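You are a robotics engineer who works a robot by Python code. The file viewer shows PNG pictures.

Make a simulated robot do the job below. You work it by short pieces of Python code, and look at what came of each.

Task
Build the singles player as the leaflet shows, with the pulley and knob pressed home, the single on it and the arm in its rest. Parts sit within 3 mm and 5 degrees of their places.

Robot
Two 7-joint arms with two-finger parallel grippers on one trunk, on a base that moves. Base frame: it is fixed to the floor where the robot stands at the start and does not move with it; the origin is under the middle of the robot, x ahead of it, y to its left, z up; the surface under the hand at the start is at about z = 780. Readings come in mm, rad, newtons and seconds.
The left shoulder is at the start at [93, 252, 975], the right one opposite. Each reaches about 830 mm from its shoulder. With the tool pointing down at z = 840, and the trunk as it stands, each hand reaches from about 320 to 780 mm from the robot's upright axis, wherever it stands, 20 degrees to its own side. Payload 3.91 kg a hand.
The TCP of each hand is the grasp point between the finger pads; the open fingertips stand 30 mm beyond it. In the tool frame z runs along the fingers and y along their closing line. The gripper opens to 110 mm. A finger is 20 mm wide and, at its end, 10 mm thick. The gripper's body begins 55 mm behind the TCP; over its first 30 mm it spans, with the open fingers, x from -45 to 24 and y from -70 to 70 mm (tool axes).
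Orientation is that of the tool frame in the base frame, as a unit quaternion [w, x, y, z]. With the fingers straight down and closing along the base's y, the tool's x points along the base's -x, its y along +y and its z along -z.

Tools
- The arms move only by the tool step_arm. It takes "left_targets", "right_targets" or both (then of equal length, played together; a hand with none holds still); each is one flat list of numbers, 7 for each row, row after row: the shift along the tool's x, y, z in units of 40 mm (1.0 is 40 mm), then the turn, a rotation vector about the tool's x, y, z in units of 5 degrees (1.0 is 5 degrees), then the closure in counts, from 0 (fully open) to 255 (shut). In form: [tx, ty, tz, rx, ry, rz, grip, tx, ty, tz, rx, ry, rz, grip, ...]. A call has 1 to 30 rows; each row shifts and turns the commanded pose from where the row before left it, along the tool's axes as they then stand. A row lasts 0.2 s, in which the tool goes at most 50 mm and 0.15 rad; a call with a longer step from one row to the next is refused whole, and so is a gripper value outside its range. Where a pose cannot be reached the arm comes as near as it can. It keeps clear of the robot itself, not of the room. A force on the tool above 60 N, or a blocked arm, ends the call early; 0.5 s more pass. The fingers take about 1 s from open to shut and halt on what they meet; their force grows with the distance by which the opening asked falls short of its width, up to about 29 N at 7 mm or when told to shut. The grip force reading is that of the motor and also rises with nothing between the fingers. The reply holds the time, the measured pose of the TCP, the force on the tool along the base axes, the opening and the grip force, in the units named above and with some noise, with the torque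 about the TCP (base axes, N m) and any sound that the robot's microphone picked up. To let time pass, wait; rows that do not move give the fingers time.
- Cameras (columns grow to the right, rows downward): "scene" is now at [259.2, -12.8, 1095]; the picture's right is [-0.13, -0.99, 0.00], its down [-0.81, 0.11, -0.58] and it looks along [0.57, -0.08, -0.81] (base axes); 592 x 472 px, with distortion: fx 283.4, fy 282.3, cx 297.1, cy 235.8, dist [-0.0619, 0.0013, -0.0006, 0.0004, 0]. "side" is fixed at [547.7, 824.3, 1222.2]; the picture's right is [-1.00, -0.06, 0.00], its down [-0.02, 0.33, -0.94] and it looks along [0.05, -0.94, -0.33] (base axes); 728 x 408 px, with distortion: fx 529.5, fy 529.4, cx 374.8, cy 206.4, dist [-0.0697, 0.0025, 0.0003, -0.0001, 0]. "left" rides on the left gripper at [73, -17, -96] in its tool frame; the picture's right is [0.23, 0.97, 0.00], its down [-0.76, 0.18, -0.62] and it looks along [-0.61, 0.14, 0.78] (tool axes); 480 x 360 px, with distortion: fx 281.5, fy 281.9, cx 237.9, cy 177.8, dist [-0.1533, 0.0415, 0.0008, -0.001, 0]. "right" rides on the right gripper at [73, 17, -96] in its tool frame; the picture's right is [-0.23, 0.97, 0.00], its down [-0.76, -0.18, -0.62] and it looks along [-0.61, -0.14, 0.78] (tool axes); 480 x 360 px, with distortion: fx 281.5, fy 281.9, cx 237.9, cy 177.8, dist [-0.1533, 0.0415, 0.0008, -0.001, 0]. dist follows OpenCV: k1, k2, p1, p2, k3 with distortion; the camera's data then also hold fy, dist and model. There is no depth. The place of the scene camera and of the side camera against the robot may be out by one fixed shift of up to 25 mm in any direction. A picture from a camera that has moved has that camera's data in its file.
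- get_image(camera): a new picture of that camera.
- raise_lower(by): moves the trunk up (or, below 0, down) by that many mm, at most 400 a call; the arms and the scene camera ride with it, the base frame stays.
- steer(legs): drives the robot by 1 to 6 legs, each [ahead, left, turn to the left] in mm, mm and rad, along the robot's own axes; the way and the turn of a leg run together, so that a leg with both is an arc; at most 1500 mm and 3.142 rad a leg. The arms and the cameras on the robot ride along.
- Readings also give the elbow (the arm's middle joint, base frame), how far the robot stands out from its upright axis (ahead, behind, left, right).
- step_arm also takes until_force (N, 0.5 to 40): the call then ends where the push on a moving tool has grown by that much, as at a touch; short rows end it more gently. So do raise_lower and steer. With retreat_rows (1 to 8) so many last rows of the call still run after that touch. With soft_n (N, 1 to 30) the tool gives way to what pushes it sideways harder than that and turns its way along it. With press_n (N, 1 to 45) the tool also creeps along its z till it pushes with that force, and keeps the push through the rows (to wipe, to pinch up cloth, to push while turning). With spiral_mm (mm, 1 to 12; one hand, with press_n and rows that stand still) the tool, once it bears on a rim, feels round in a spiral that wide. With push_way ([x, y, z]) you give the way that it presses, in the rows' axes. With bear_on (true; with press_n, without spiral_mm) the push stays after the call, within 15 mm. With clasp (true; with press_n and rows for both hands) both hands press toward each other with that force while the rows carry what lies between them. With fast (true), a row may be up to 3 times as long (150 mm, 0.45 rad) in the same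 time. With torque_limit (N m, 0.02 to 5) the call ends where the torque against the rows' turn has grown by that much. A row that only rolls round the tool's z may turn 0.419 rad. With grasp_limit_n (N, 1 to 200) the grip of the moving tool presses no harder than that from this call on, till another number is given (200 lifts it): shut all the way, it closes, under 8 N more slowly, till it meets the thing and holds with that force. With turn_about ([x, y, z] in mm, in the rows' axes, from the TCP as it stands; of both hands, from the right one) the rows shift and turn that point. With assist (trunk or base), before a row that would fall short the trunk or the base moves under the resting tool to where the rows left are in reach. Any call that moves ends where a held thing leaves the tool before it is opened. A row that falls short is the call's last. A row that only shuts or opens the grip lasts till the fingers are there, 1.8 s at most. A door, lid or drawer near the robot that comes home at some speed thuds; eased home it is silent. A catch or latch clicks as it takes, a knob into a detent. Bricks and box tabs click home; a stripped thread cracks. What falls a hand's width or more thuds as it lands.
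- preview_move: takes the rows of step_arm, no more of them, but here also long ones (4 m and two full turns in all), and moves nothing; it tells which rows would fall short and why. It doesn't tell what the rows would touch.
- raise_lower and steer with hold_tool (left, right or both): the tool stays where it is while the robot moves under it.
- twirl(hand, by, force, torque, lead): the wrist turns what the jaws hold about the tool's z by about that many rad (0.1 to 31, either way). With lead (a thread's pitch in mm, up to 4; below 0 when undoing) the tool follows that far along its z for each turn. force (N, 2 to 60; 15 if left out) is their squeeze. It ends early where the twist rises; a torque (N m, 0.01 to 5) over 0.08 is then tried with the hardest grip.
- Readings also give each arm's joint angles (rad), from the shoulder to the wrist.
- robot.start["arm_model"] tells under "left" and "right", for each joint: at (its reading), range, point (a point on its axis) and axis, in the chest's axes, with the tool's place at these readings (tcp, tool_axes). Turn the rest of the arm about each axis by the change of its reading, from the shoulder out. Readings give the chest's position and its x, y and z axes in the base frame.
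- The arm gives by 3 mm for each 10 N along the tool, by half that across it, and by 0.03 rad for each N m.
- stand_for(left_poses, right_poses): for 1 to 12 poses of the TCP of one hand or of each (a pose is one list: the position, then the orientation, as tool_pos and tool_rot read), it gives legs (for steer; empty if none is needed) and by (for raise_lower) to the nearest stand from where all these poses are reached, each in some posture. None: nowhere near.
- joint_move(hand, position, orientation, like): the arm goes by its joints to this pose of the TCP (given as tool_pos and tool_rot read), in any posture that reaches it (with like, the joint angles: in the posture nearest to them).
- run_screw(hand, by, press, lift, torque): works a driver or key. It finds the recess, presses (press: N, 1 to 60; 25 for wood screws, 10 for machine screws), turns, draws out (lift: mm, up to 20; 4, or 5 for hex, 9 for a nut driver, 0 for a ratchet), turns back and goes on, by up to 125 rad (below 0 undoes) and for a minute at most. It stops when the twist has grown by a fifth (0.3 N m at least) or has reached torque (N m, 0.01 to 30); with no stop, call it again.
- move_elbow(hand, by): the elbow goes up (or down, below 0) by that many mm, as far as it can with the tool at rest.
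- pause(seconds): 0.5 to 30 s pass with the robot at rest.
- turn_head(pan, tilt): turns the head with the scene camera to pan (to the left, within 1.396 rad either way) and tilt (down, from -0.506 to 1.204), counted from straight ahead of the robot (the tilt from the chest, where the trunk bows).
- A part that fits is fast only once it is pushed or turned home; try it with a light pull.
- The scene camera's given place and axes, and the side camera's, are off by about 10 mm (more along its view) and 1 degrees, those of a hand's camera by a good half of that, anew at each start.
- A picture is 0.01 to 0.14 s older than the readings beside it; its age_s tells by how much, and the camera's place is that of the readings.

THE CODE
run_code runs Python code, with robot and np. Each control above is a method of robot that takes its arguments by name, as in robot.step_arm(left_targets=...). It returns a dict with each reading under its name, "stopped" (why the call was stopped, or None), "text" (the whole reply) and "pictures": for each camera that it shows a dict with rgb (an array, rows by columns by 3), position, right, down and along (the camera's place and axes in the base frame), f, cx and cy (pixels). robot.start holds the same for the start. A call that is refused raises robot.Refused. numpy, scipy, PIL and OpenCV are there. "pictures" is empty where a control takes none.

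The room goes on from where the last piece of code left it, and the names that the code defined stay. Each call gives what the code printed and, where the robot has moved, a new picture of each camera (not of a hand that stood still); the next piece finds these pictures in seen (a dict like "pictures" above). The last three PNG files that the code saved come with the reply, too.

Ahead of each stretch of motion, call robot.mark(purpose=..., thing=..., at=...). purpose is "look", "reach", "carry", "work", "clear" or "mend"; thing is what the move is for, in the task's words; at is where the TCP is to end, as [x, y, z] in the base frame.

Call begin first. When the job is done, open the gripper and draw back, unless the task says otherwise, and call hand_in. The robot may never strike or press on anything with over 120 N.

Request:
begin()

```text
The code runs in /workdir/runs/start0.
time_s: 0.0
left_tool_pos: [506.4, 70.7, 1106.1]
left_tool_rot: [0.0, 0.0, 1.0, 0.0]
left_ft_force: [0.7, 0.2, -0.6]
left_ft_torque: [0.01, 0.01, -0.03]
left_width: 109.9
left_grip_force: 0.0
left_joint angles: [2.772, 0.257, -1.393, 1.258, -1.117, 2.011, -1.99]
left_elbow: [371.7, 306.3, 1151.4]
right_tool_pos: [430.8, -293.7, 1107.3]
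right_tool_rot: [-0.001, 0.0, 1.0, 0.0]
right_ft_force: [-1.0, -0.5, 0.1]
right_ft_torque: [-0.03, 0.0, -0.03]
right_width: 110.1
right_grip_force: 0.1
right_joint angles: [0.401, 2.419, 0.744, 1.7, 2.44, -1.731, 0.639]
right_elbow: [182.3, -456.3, 1224.3]
trunk travel left (down, up): [-234.0, 280.0]
robot x, y, heading: [1.1, 3.6, -0.001]
stands out: [554.0, 322.0, 381.0, 538.0]
chest position: [77.4, -0.5, 987.5]
chest axes: [[0.7979, 0.0, -0.6027], [0.0, 1.0, 0.0], [0.6027, 0.0, 0.7979]]
head pan, tilt: [-0.134, 0.951]
at 0 s; pictures: scene, right, left, side
```

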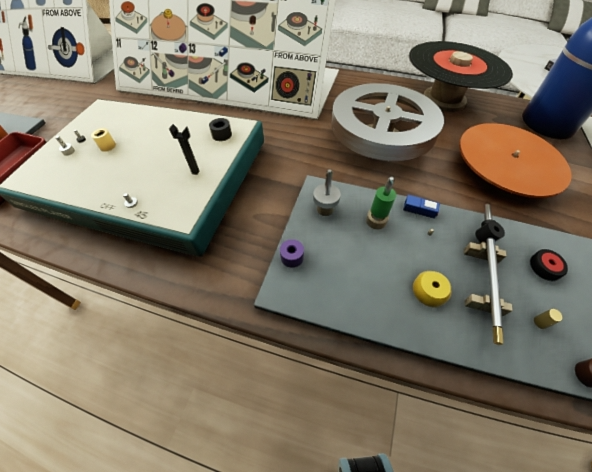

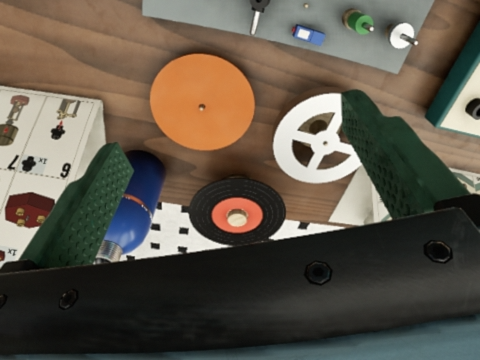

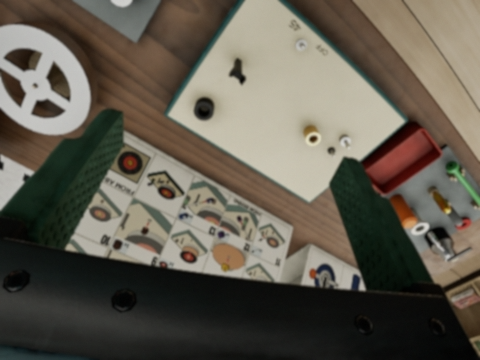

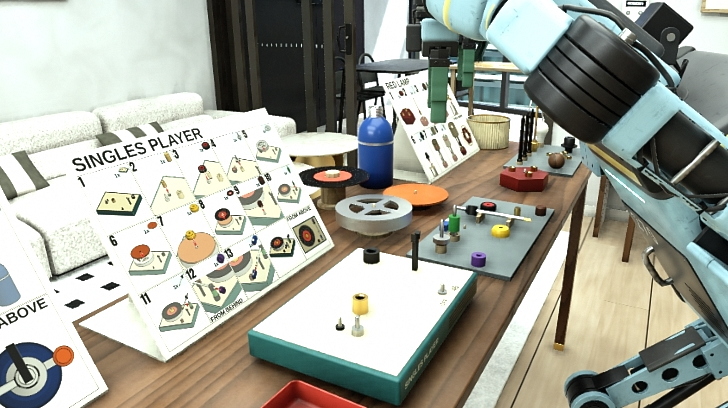

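```python
from PIL import Image
import cv2, os, json
print(os.getcwd())
print(robot.start.keys())
def save(pic, name, box=None, s=3):
    im = pic['rgb'] if isinstance(pic, dict) else pic
    im = Image.fromarray(np.asarray(im).astype(np.uint8))
    if box: im = im.crop(box)
    im = im.resize((int(im.width*s), int(im.height*s)), Image.LANCZOS)
    im.save(name)
P = robot.start['pictures']
for k,v in P.items():
    print(k, {a:(b if a!='rgb' else b.shape) for a,b in v.items()})
save(P['side'], 'side_leaf.png', (60,100,350,370), 5)
save(P['scene'], 'scene.png', None, 2.5)
print(robot.start['arm_model'])
```

```text
/workdir/runs/start0
dict_keys(['stopped', 'text', 'time_s', 'left_tool_pos', 'left_tool_rot', 'left_ft_force', 'left_ft_torque', 'left_width', 'left_grip_force', 'left_joint angles', 'left_elbow', 'right_tool_pos', 'right_tool_rot', 'right_ft_force', 'right_ft_torque', 'right_width', 'right_grip_force', 'right_joint angles', 'right_elbow', 'trunk travel left (down, up)', 'robot x, y, heading', 'stands out', 'chest position', 'chest axes', 'head pan, tilt', 'pictures', 'arm_model'])
scene {'position': array([ 259.2,  -12.8, 1095. ]), 'right': array([-0.1332, -0.9911,  0.    ]), 'down': array([-0.8072,  0.1085, -0.5802]), 'along': array([ 0.575 , -0.0773, -0.8145]), 'f': 283.4, 'cx': 297.1, 'cy': 235.8, 'fy': 282.3, 'dist': array([-0.0619,  0.0013, -0.0006,  0.0004,  0.    ]), 'model': 'radial', 'age_s': 0.11, 'rgb': (472, 592, 3)}
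right {'position': array([ 358.7, -276.9, 1202.5]), 'right': array([0.2268, 0.9739, 0.0013]), 'down': array([ 0.7611, -0.178 ,  0.6237]), 'along': array([ 0.6077, -0.1405, -0.7817]), 'f': 281.5, 'cx': 237.9, 'cy': 177.8, 'fy': 281.9, 'dist': array([-0.1533,  0.0415,  0.0008, -0.001 ,  0.    ]), 'model': 'radial', 'age_s': 0.093, 'rgb': (360, 480, 3)}
left {'position': array([ 433.1,   52.8, 1201.1]), 'right': array([-2.272e-01,  9.738e-01,  6.000e-04]), 'down': array([0.7609, 0.1772, 0.6241]), 'along': array([ 0.6077,  0.1423, -0.7813]), 'f': 281.5, 'cx': 237.9, 'cy': 177.8, 'fy': 281.9, 'dist': array([-0.1533,  0.0415,  0.0008, -0.001 ,  0.    ]), 'model': 'radial', 'age_s': 0.096, 'rgb': (360, 480, 3)}
side {'position': array([ 547.7,  824.3, 1222.2]), 'right': array([-0.9985, -0.0552,  0.    ]), 'down': array([-0.0184,  0.3323, -0.943 ]), 'along': array([ 0.0521, -0.9416, -0.3328]), 'f': 529.5, 'cx': 374.8, 'cy': 206.4, 'fy': 529.4, 'dist': array([-0.0697,  0.0025,  0.0003, -0.0001,  0.    ]), 'model': 'radial', 'age_s': 0.111, 'rgb': (408, 728, 3)}
{'left': {'at': [2.77123, 0.25744, -1.3926, 1.25751, -1.11771, 2.00992, -1.98915], 'range': [[-1.15192, 2.96706], [-0.40143, 2.56563], [-2.56563, 2.56563], [0.03491, 2.51327], [-2.86234, 2.86234], [-2.00713, 2.00713], [-3.00197, 3.00197]], 'point': [[20.0, 182.0, 0.0], [20.0, 252.0, 0.0], [54.9, 277.4, 90.0], [134.2, 308.2, 309.0], [148.5, 242.9, 387.1], [156.3, 70.2, 504.3], [189.4, 70.2, 460.4]], 'axis': [[0.0, -1.0, 0.0], [-0.9322, 0.0, 0.3619], [-0.35, -0.2545, -0.9015], [0.9338, -0.1715, -0.3141], [-0.0369, 0.827, -0.561], [0.7288, 0.4064, 0.5511], [-0.6032, 0.0001, 0.7976]], 'slides': [False, False, False, False, False, False, False], 'tcp': [270.9, 70.2, 352.7], 'tool_axes': [[-0.7976, -0.0002, -0.6032], [-0.0001, 1.0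, -0.0002], [0.6032, -0.0001, -0.7976]]}, 'right': {'at': [0.4009, 2.41885, 0.74421, 1.69925, 2.4398, -1.73102, 0.63862], 'range': [[-1.15192, 2.96706], [-0.40143, 2.56563], [-2.56563, 2.56563], [0.03491, 2.51327], [-2.86234, 2.86234], [-2.00713, 2.00713], [-3.00197, 3.00197]], 'point': [[20.0, -182.0, 0.0], [20.0, -252.0, 0.0], [-9.2, -318.0, 68.9], [-62.3, -456.9, 250.8], [-16.5, -416.8, 333.5], [95.5, -293.8, 460.0], [128.7, -293.8, 416.2]], 'axis': [[0.0, -1.0, 0.0], [-0.9207, 0.0, -0.3903], [-0.2927, -0.6614, 0.6905], [-0.8136, 0.5517, 0.1836], [0.5358, 0.5886, 0.6054], [0.4754, -0.8028, 0.3597], [0.6034, 0.0, -0.7974]], 'slides': [False, False, False, False, False, False, False], 'tcp': [210.1, -293.8, 308.5], 'tool_axes': [[-0.7974, -0.0002, -0.6034], [-0.0001, 1.0, -0.0001], [0.6034, 0.0, -0.7974]]}}
at 0 s; pictures: side_leaf.png, scene.png
```

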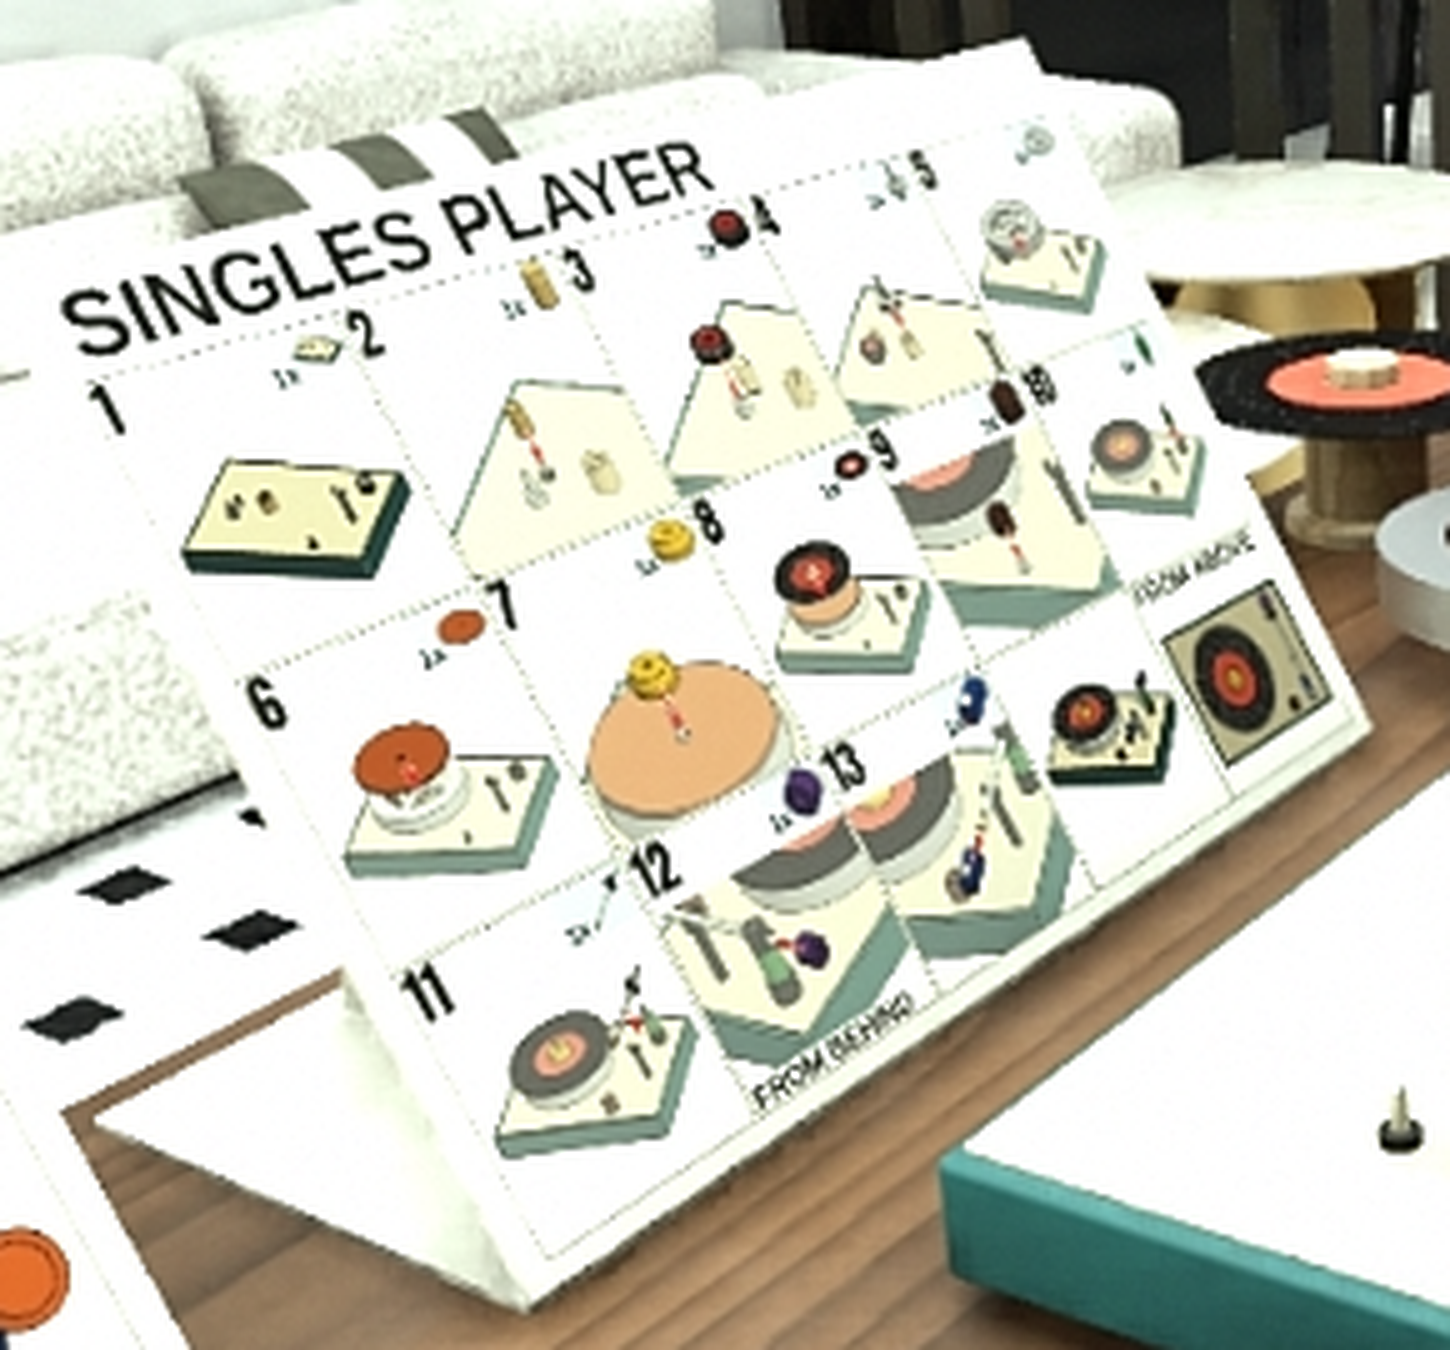

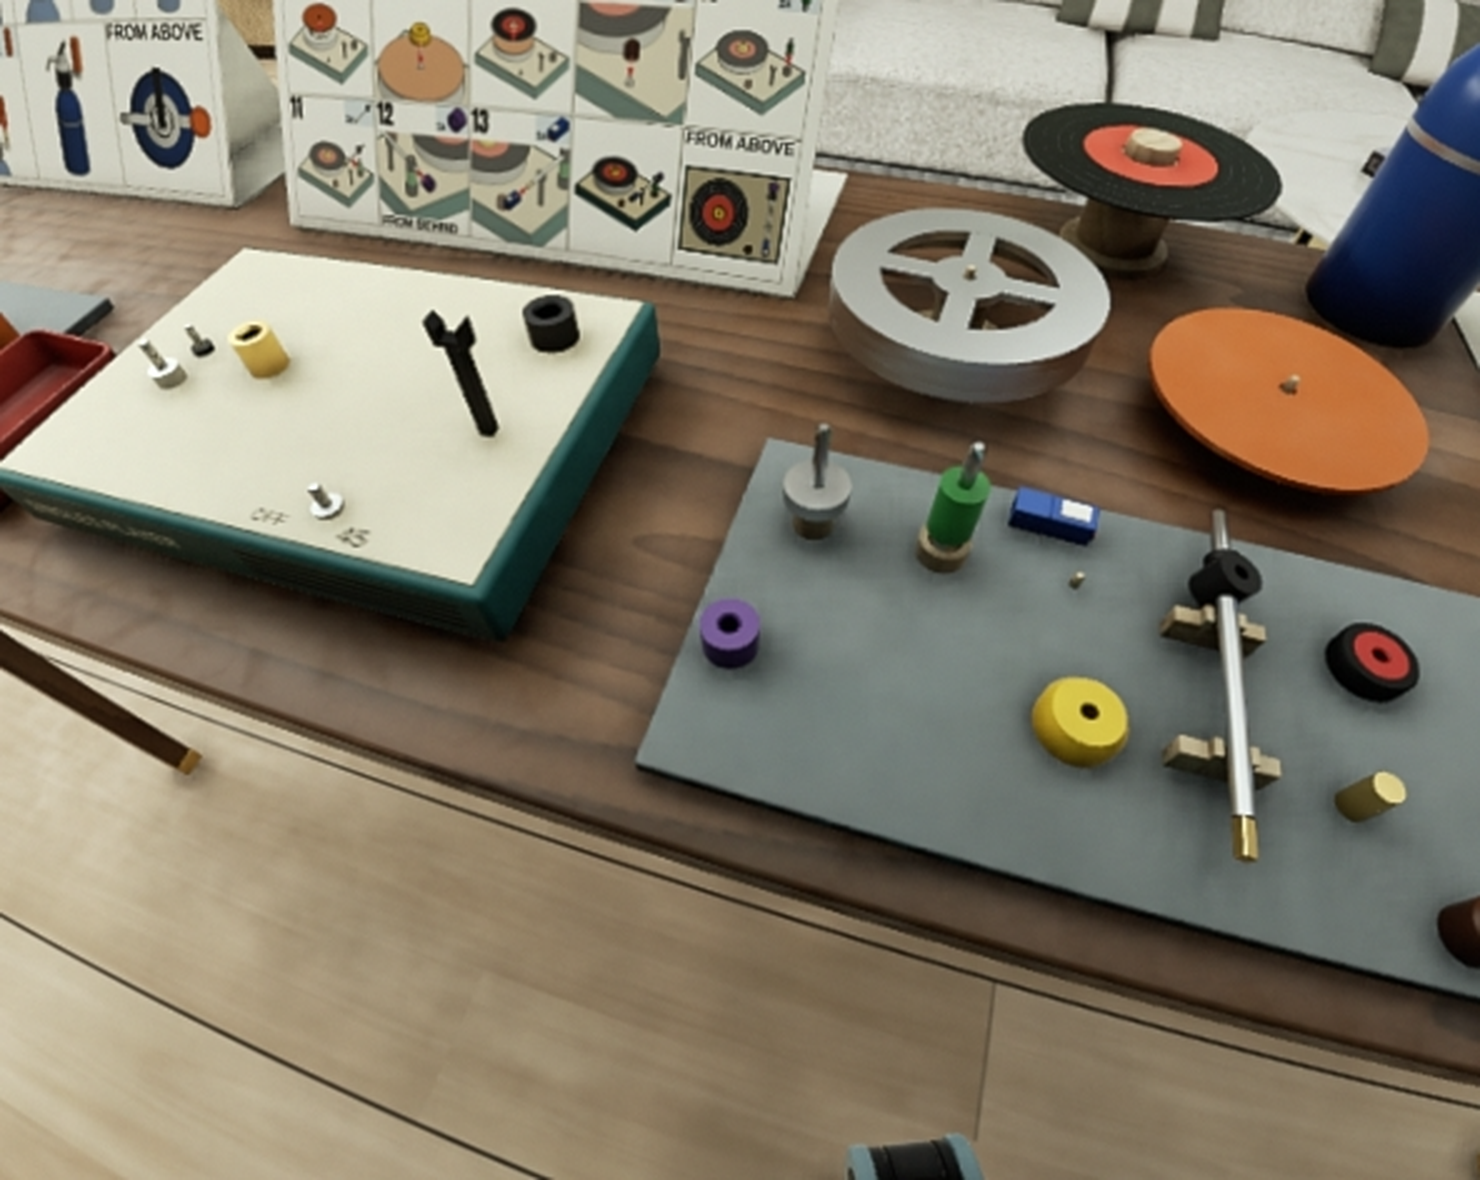

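```python
from scipy.spatial.transform import Rotation as Rot
def grab(cam, n=6):
    acc=None
    for i in range(n):
        r = robot.get_image(camera=cam)
        p = r['pictures'][cam]
        a = p['rgb'].astype(float)
        acc = a if acc is None else acc+a
    q = dict(p); q['rgb']=np.clip(acc/n+0.5,0,255).astype(np.uint8)
    q['r']={k:v for k,v in r.items() if k!='pictures'}
    return q
IM={}
for c in ['scene','side','left','right']:
    IM[c+'0']=grab(c,8)
print(IM['scene0']['r'])
robot.mark(purpose='look', thing='leaflet', at=[430.8,-293.7,1107.3])
r=robot.turn_head(pan=0.2, tilt=0.55)
print(r['text'])
IM['scene1']=grab('scene',8)
save(IM['scene1'],'scene1.png',None,2.5)
```

```text
{'stopped': None, 'text': 'taken', 'taken': ''}
time_s: 1.3
left_tool_pos: [506.4, 70.7, 1106.1]
left_tool_rot: [0.0, 0.0, 1.0, 0.0]
left_ft_force: [0.1, -0.5, 1.9]
left_ft_torque: [0.0, 0.0, 0.02]
left_width: 109.9
left_grip_force: 0.1
left_joint angles: [2.772, 0.257, -1.393, 1.257, -1.117, 2.011, -1.99]
left_elbow: [371.7, 306.3, 1151.4]
right_tool_pos: [430.8, -293.7, 1107.3]
right_tool_rot: [-0.001, 0.0, 1.0, 0.0]
right_ft_force: [-0.2, -0.6, -0.7]
right_ft_torque: [0.02, 0.04, 0.01]
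right_width: 110.1
right_grip_force: 0.1
right_joint angles: [0.401, 2.419, 0.744, 1.7, 2.44, -1.731, 0.639]
right_elbow: [182.3, -456.3, 1224.3]
trunk travel left (down, up): [-234.0, 280.0]
robot x, y, heading: [1.1, 3.6, -0.001]
stands out: [554.0, 322.0, 381.0, 538.0]
chest position: [77.4, -0.5, 987.5]
chest axes: [[0.7979, 0.0, -0.6027], [0.0, 1.0, 0.0], [0.6027, 0.0, 0.7979]]
head pan, tilt: [0.202, 0.548]
at 1 s; pictures: scene, side, scene1.png
```

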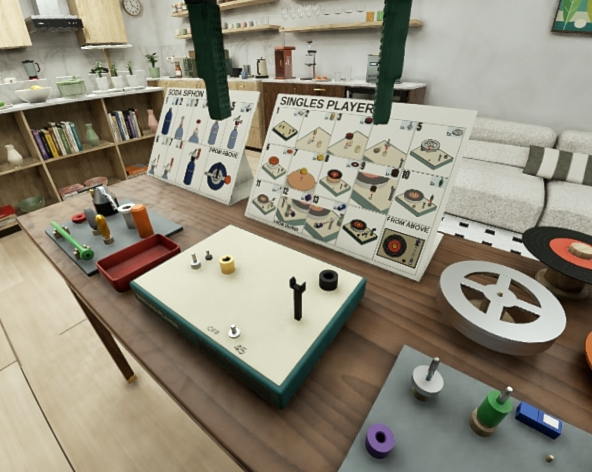

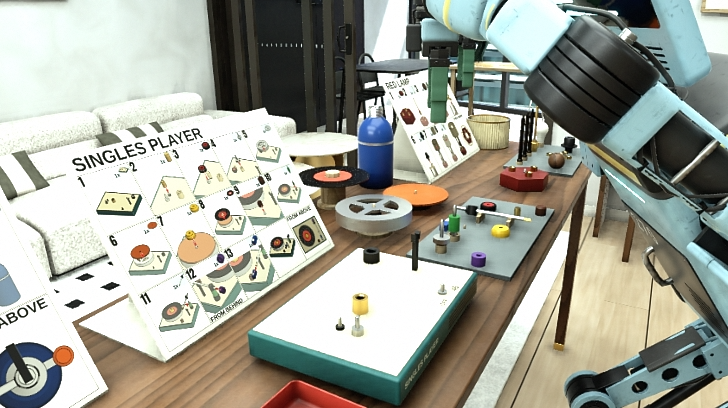

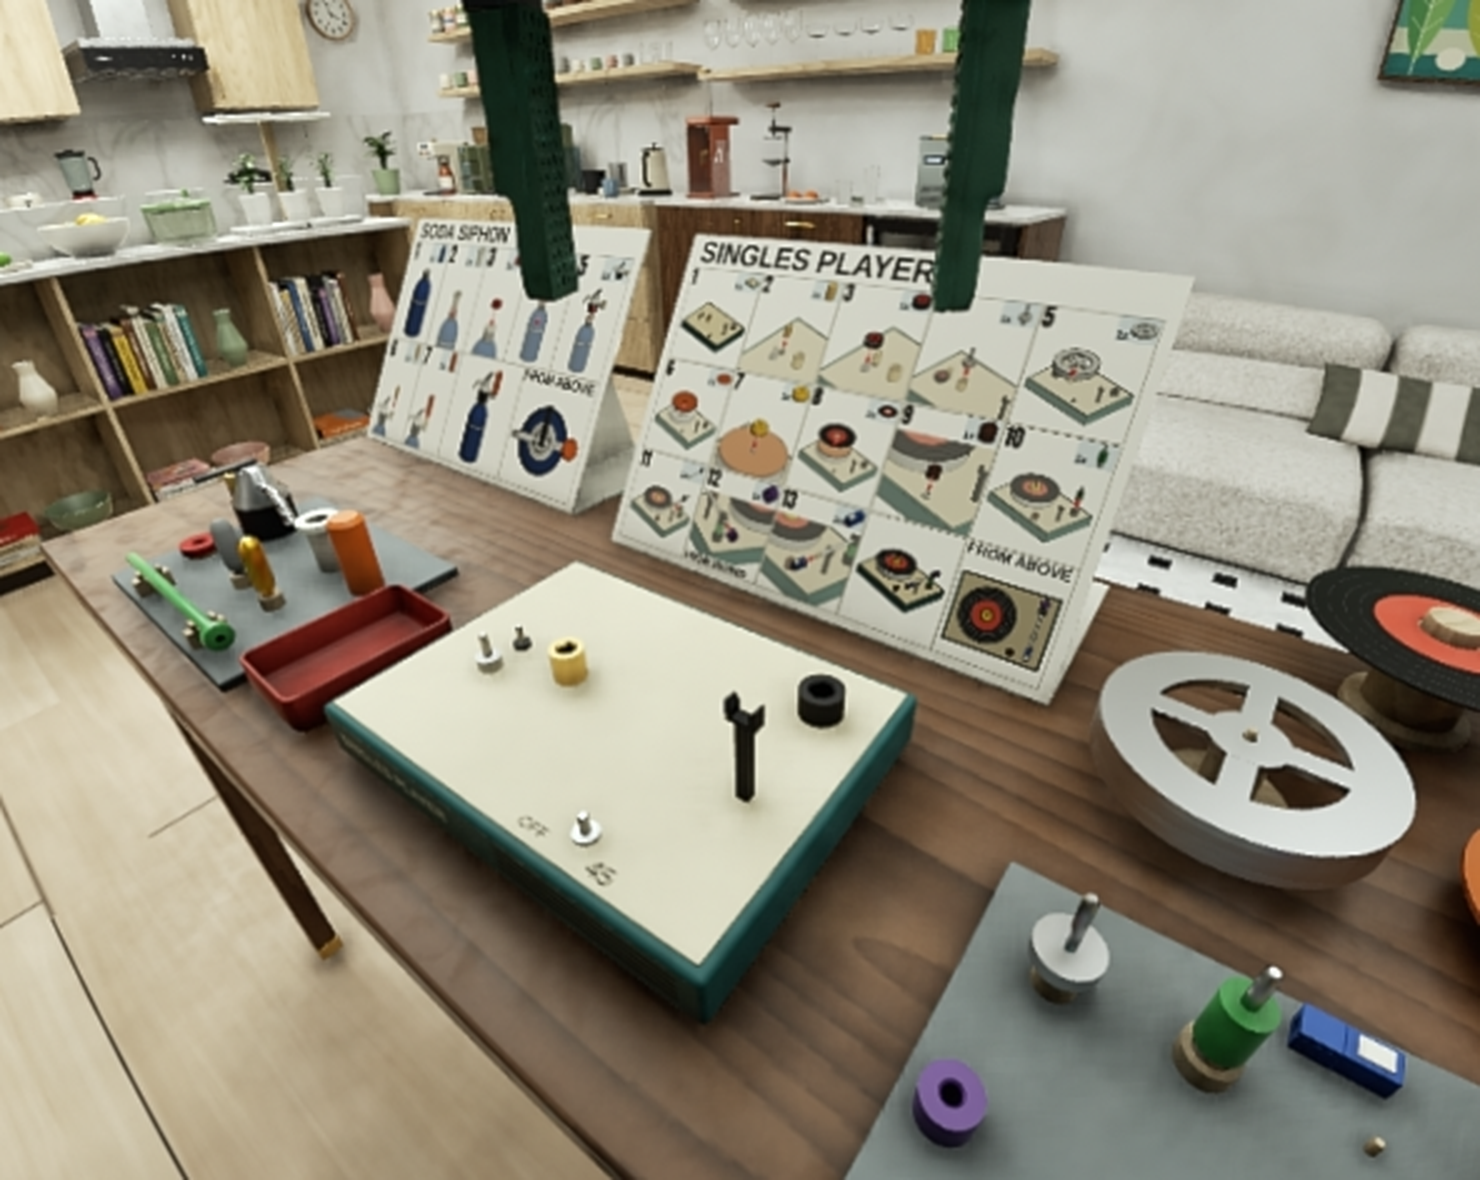

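```python
def Kof(p): return np.array([[p['f'],0,p['cx']],[0,p.get('fy',p['f']),p['cy']],[0,0,1.]])
def Rof(p):
    M=np.array([p['right'],p['down'],p['along']],float)
    U,_,Vt=np.linalg.svd(M); return U@Vt   # world->cam
def proj(p,X):
    X=np.atleast_2d(np.array(X,float))
    Xc=(X-p['position'])@Rof(p).T
    uv,_=cv2.projectPoints(Xc.reshape(-1,1,3),np.zeros(3),np.zeros(3),Kof(p),np.array(p['dist'],float))
    return uv.reshape(-1,2)
def ray(p,uv):
    uv=np.array(uv,float).reshape(-1,1,2)
    n=cv2.undistortPointsIter(uv,Kof(p),np.array(p['dist'],float),None,None,(cv2.TERM_CRITERIA_COUNT|cv2.TERM_CRITERIA_EPS,50,1e-9)).reshape(-1,2)
    d=np.c_[n,np.ones(len(n))]@Rof(p)
    return d/np.linalg.norm(d,axis=1,keepdims=True)
def onz(p,uv,z):
    d=ray(p,uv); t=(z-p['position'][2])/d[:,2]
    return p['position']+d*t[:,None]
def tri(obs):
    A=np.zeros((3,3));b=np.zeros(3)
    for p,uv in obs:
        d=ray(p,uv)[0]; M=np.eye(3)-np.outer(d,d); A+=M; b+=M@p['position']
    X=np.linalg.solve(A,b)
    return X,[np.round(proj(p,X)[0]-uv,1) for p,uv in obs]
def rect(p,quad,W,H):
    n=cv2.undistortPoints(np.array(quad,float).reshape(-1,1,2),Kof(p),np.array(p['dist'],float)).reshape(-1,2)
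    Hm=cv2.getPerspectiveTransform(np.float32([[0,0],[W,0],[W,H],[0,H]]),n.astype(np.float32))
    g=np.stack(np.meshgrid(np.arange(W),np.arange(H)),-1).reshape(-1,1,2).astype(np.float32)
    m=cv2.perspectiveTransform(g,Hm).reshape(-1,2)
    uv,_=cv2.projectPoints(np.c_[m,np.ones(len(m))].astype(float).reshape(-1,1,3),np.zeros(3),np.zeros(3),Kof(p),np.array(p['dist'],float))
    uv=uv.reshape(H,W,2).astype(np.float32)
    return cv2.remap(p['rgb'],uv[...,0],uv[...,1],cv2.INTER_LANCZOS4)
a=rect(IM['side0'],[(60+88/5-.5,100+380/5-.5),(60+1055/5-.5,100+112/5-.5),(60+1355/5-.5,100+715/5-.5),(60+550/5-.5,100+1260/5-.5)],1500,960)
Image.fromarray(a).save('leafA.png')
b=rect(IM['scene1'],[(692/2.5-.5,268/2.5-.5),(1166/2.5-.5,318/2.5-.5),(1040/2.5-.5,692/2.5-.5),(620/2.5-.5,532/2.5-.5)],1500,960)
Image.fromarray(b).save('leafB.png')
save(IM['scene0'],'leafC.png',(110,0,340,125),7)
```

```text
at 1 s; pictures: leafA.png, leafB.png, leafC.png
```

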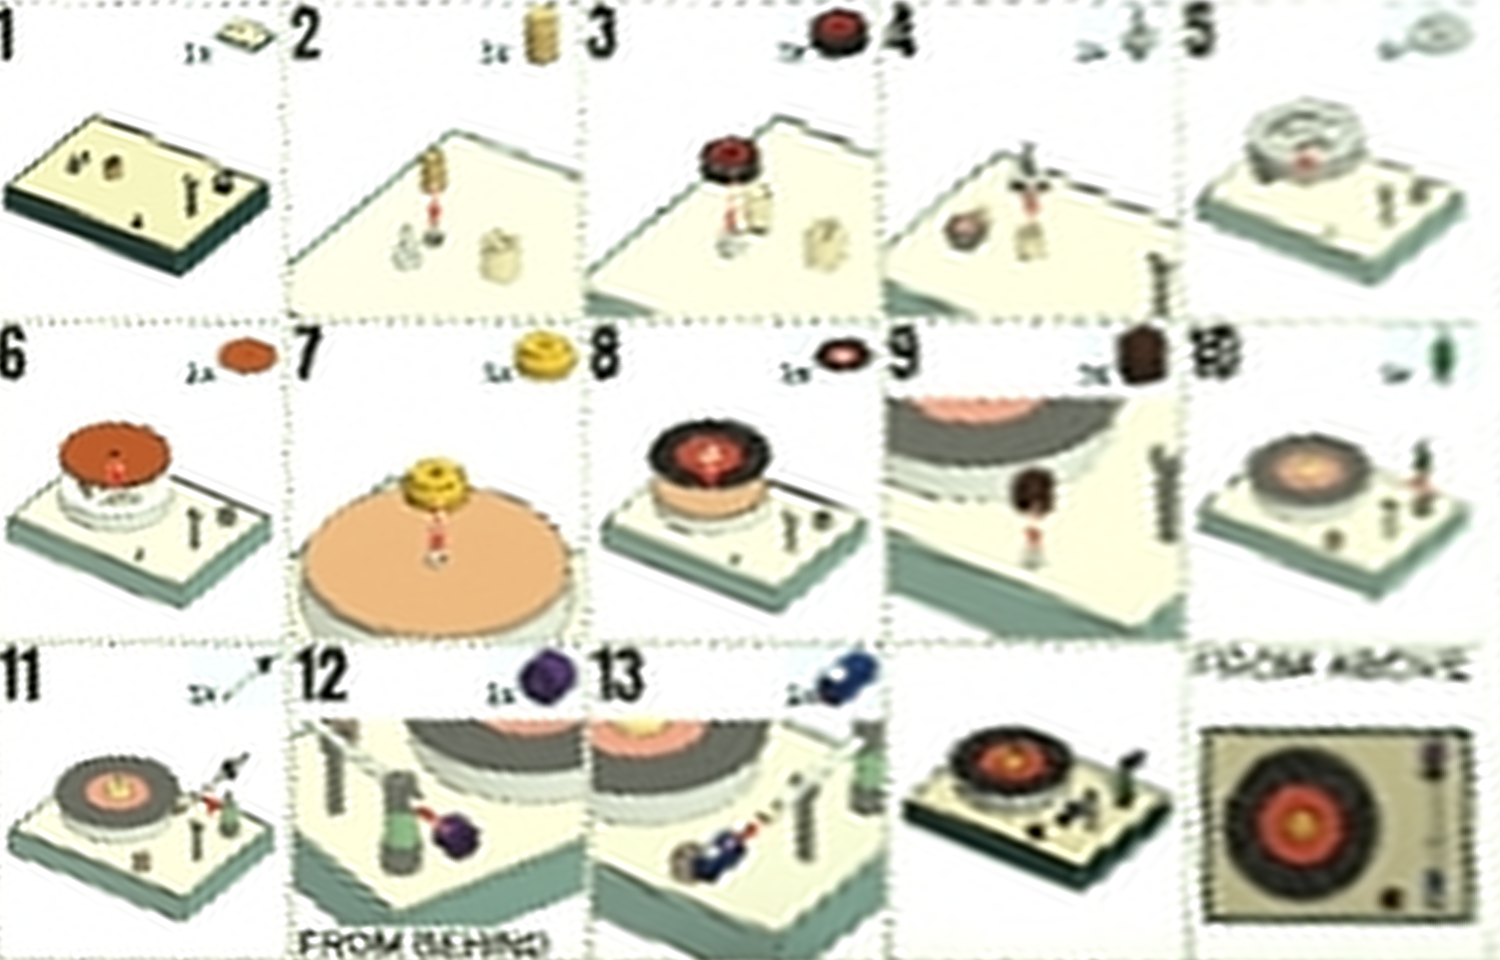

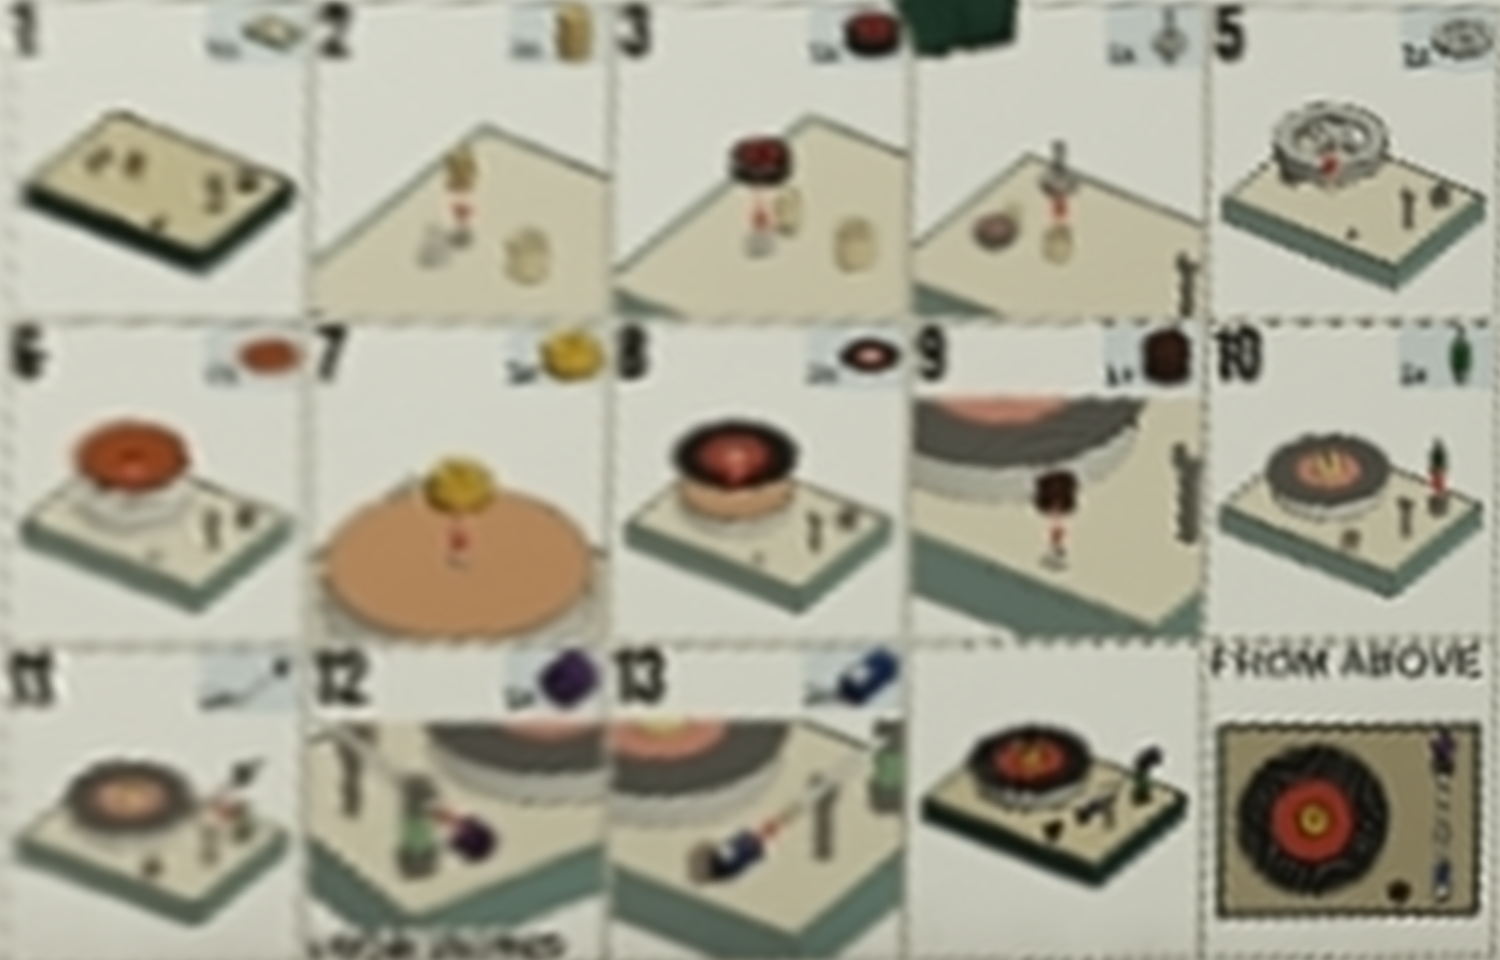

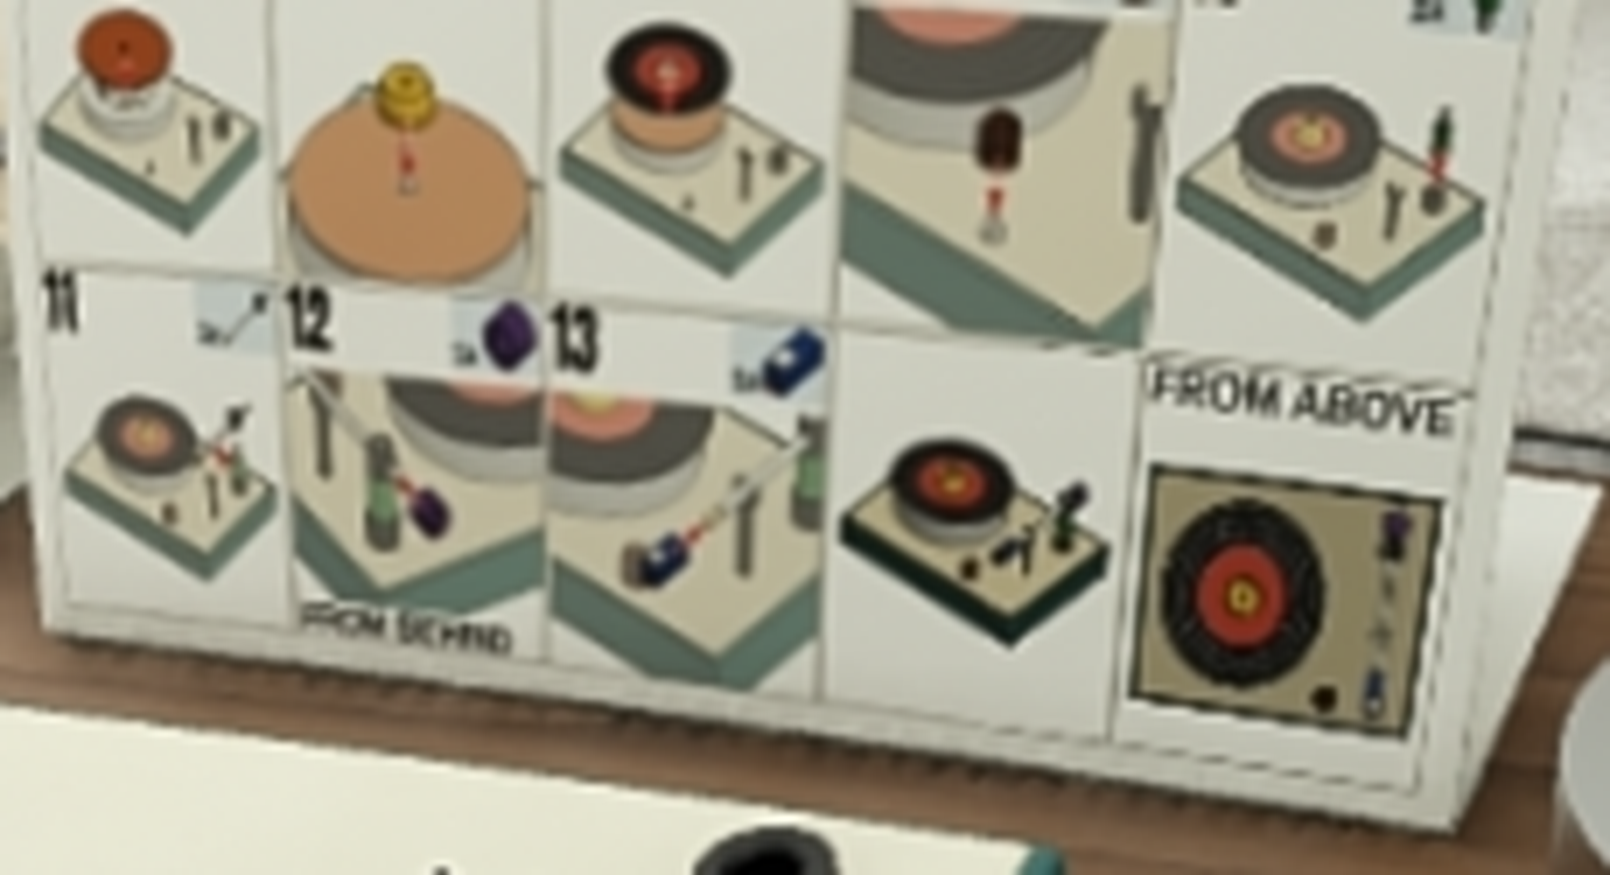

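```python
from PIL import ImageDraw
def zoom(p,box,name=None,s=None,pts=None,lines=None,step=None,gam=1.0):
    x0,y0,x1,y1=[int(round(b)) for b in box]
    if s is None: s=max(1,int(min(1400/(x1-x0),1100/(y1-y0))))
    a=p['rgb']
    if gam!=1.0: a=(255*(a/255.)**gam).astype(np.uint8)
    im=Image.fromarray(a).crop((x0,y0,x1,y1)).resize(((x1-x0)*s,(y1-y0)*s),Image.BICUBIC)
    d=ImageDraw.Draw(im)
    f=lambda u,v:((u-x0+.5)*s,(v-y0+.5)*s)
    if step is None: step=10 if s>=5 else 20
    for u in range((x0//step+1)*step,x1,step):
        X=f(u,0)[0]; d.line([(X,0),(X,8)],fill=(255,255,0)); d.text((X+2,8),str(u),fill=(255,0,255))
        for v in range((y0//step+1)*step,y1,step):
            Y=f(0,v)[1]; d.line([(X-2,Y),(X+2,Y)],fill=(255,0,255)); d.line([(X,Y-2),(X,Y+2)],fill=(255,0,255))
    for v in range((y0//step+1)*step,y1,step):
        Y=f(0,v)[1]; d.line([(0,Y),(8,Y)],fill=(255,255,0)); d.text((10,Y-5),str(v),fill=(255,0,255))
    if pts is not None:
        for u,v in pts:
            X,Y=f(u,v); d.line([(X-6,Y),(X+6,Y)],fill=(0,255,255)); d.line([(X,Y-6),(X,Y+6)],fill=(0,255,255))
    if lines is not None:
        for L in lines:
            d.line([f(u,v) for u,v in L],fill=(0,255,255),width=1)
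    if name: im.save(name)
    print('zoom',name,'origin',x0,y0,'scale',s)
    return im
zoom(IM['scene0'],(0,90,280,260),'a.png',5)
zoom(IM['side0'],(240,220,490,408),'b.png',5)
zoom(IM['side0'],(290,150,570,290),'c.png',5)
```

```text
zoom a.png origin 0 90 scale 5
zoom b.png origin 240 220 scale 5
zoom c.png origin 290 150 scale 5
at 1 s; pictures: a.png, b.png, c.png
```

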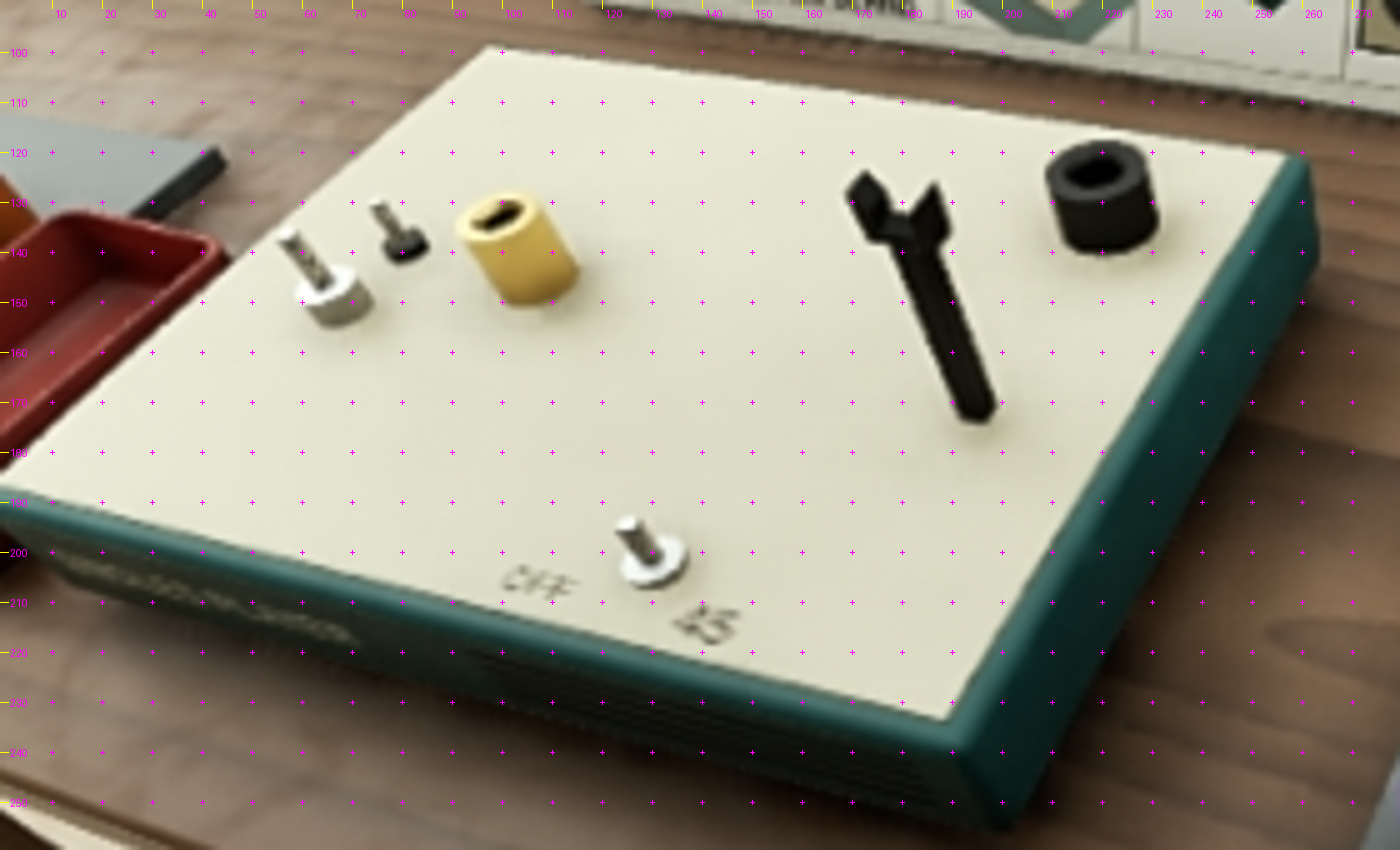

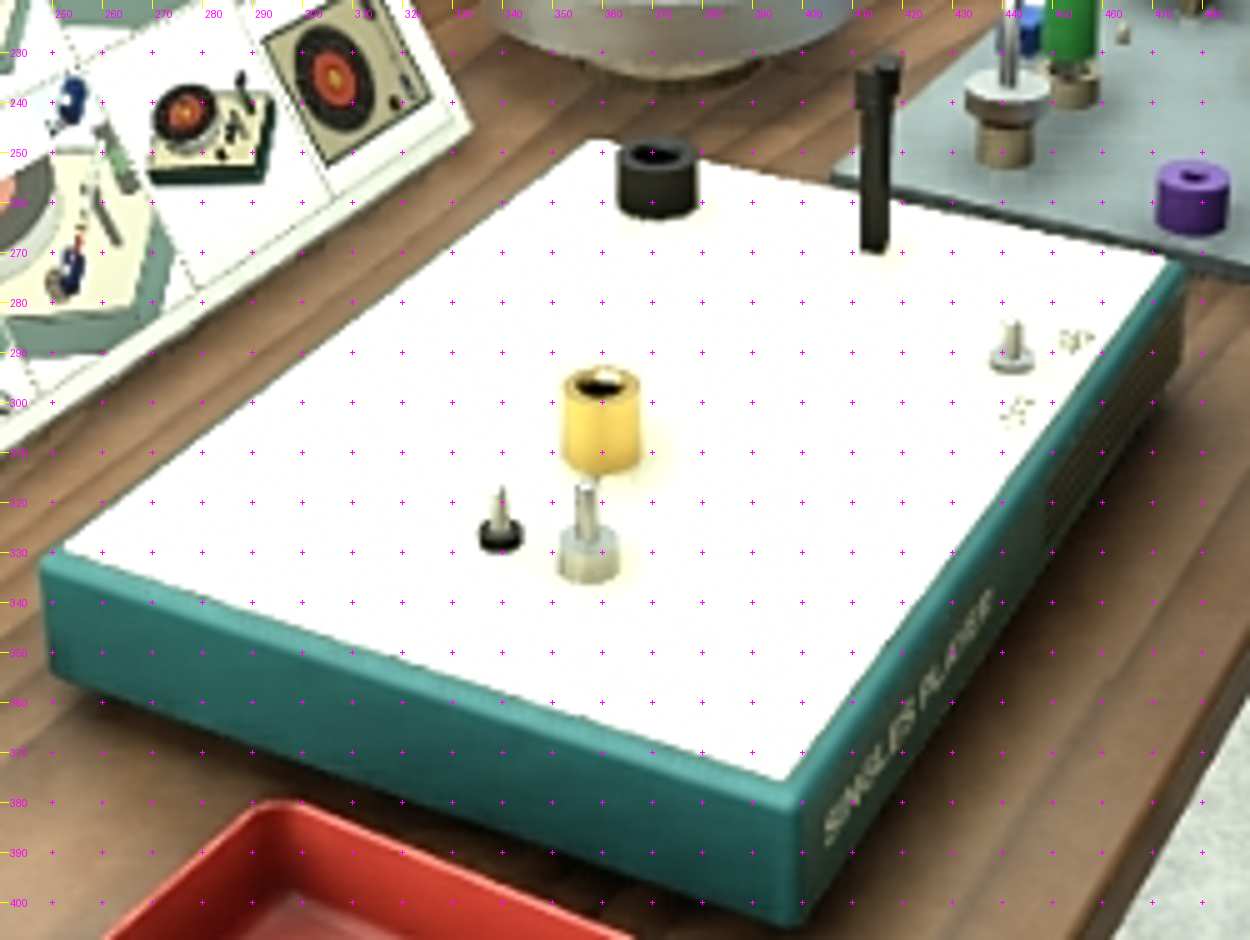

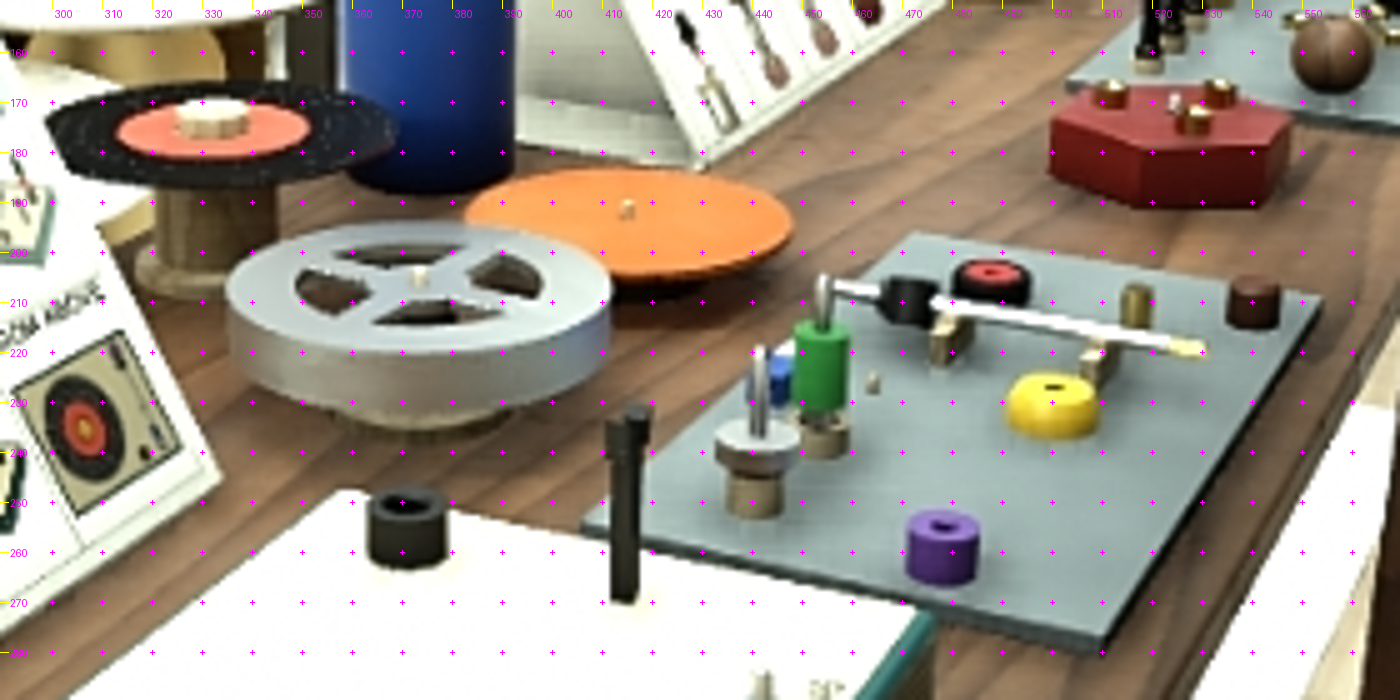

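```python
zoom(IM['scene0'],(250,110,592,400),'a.png',4)
zoom(IM['right0'],(130,0,480,260),'b.png',4)
zoom(IM['left0'],(0,0,420,220),'c.png',4)
```

```text
zoom a.png origin 250 110 scale 4
zoom b.png origin 130 0 scale 4
zoom c.png origin 0 0 scale 4
at 1 s; pictures: a.png, b.png, c.png
```

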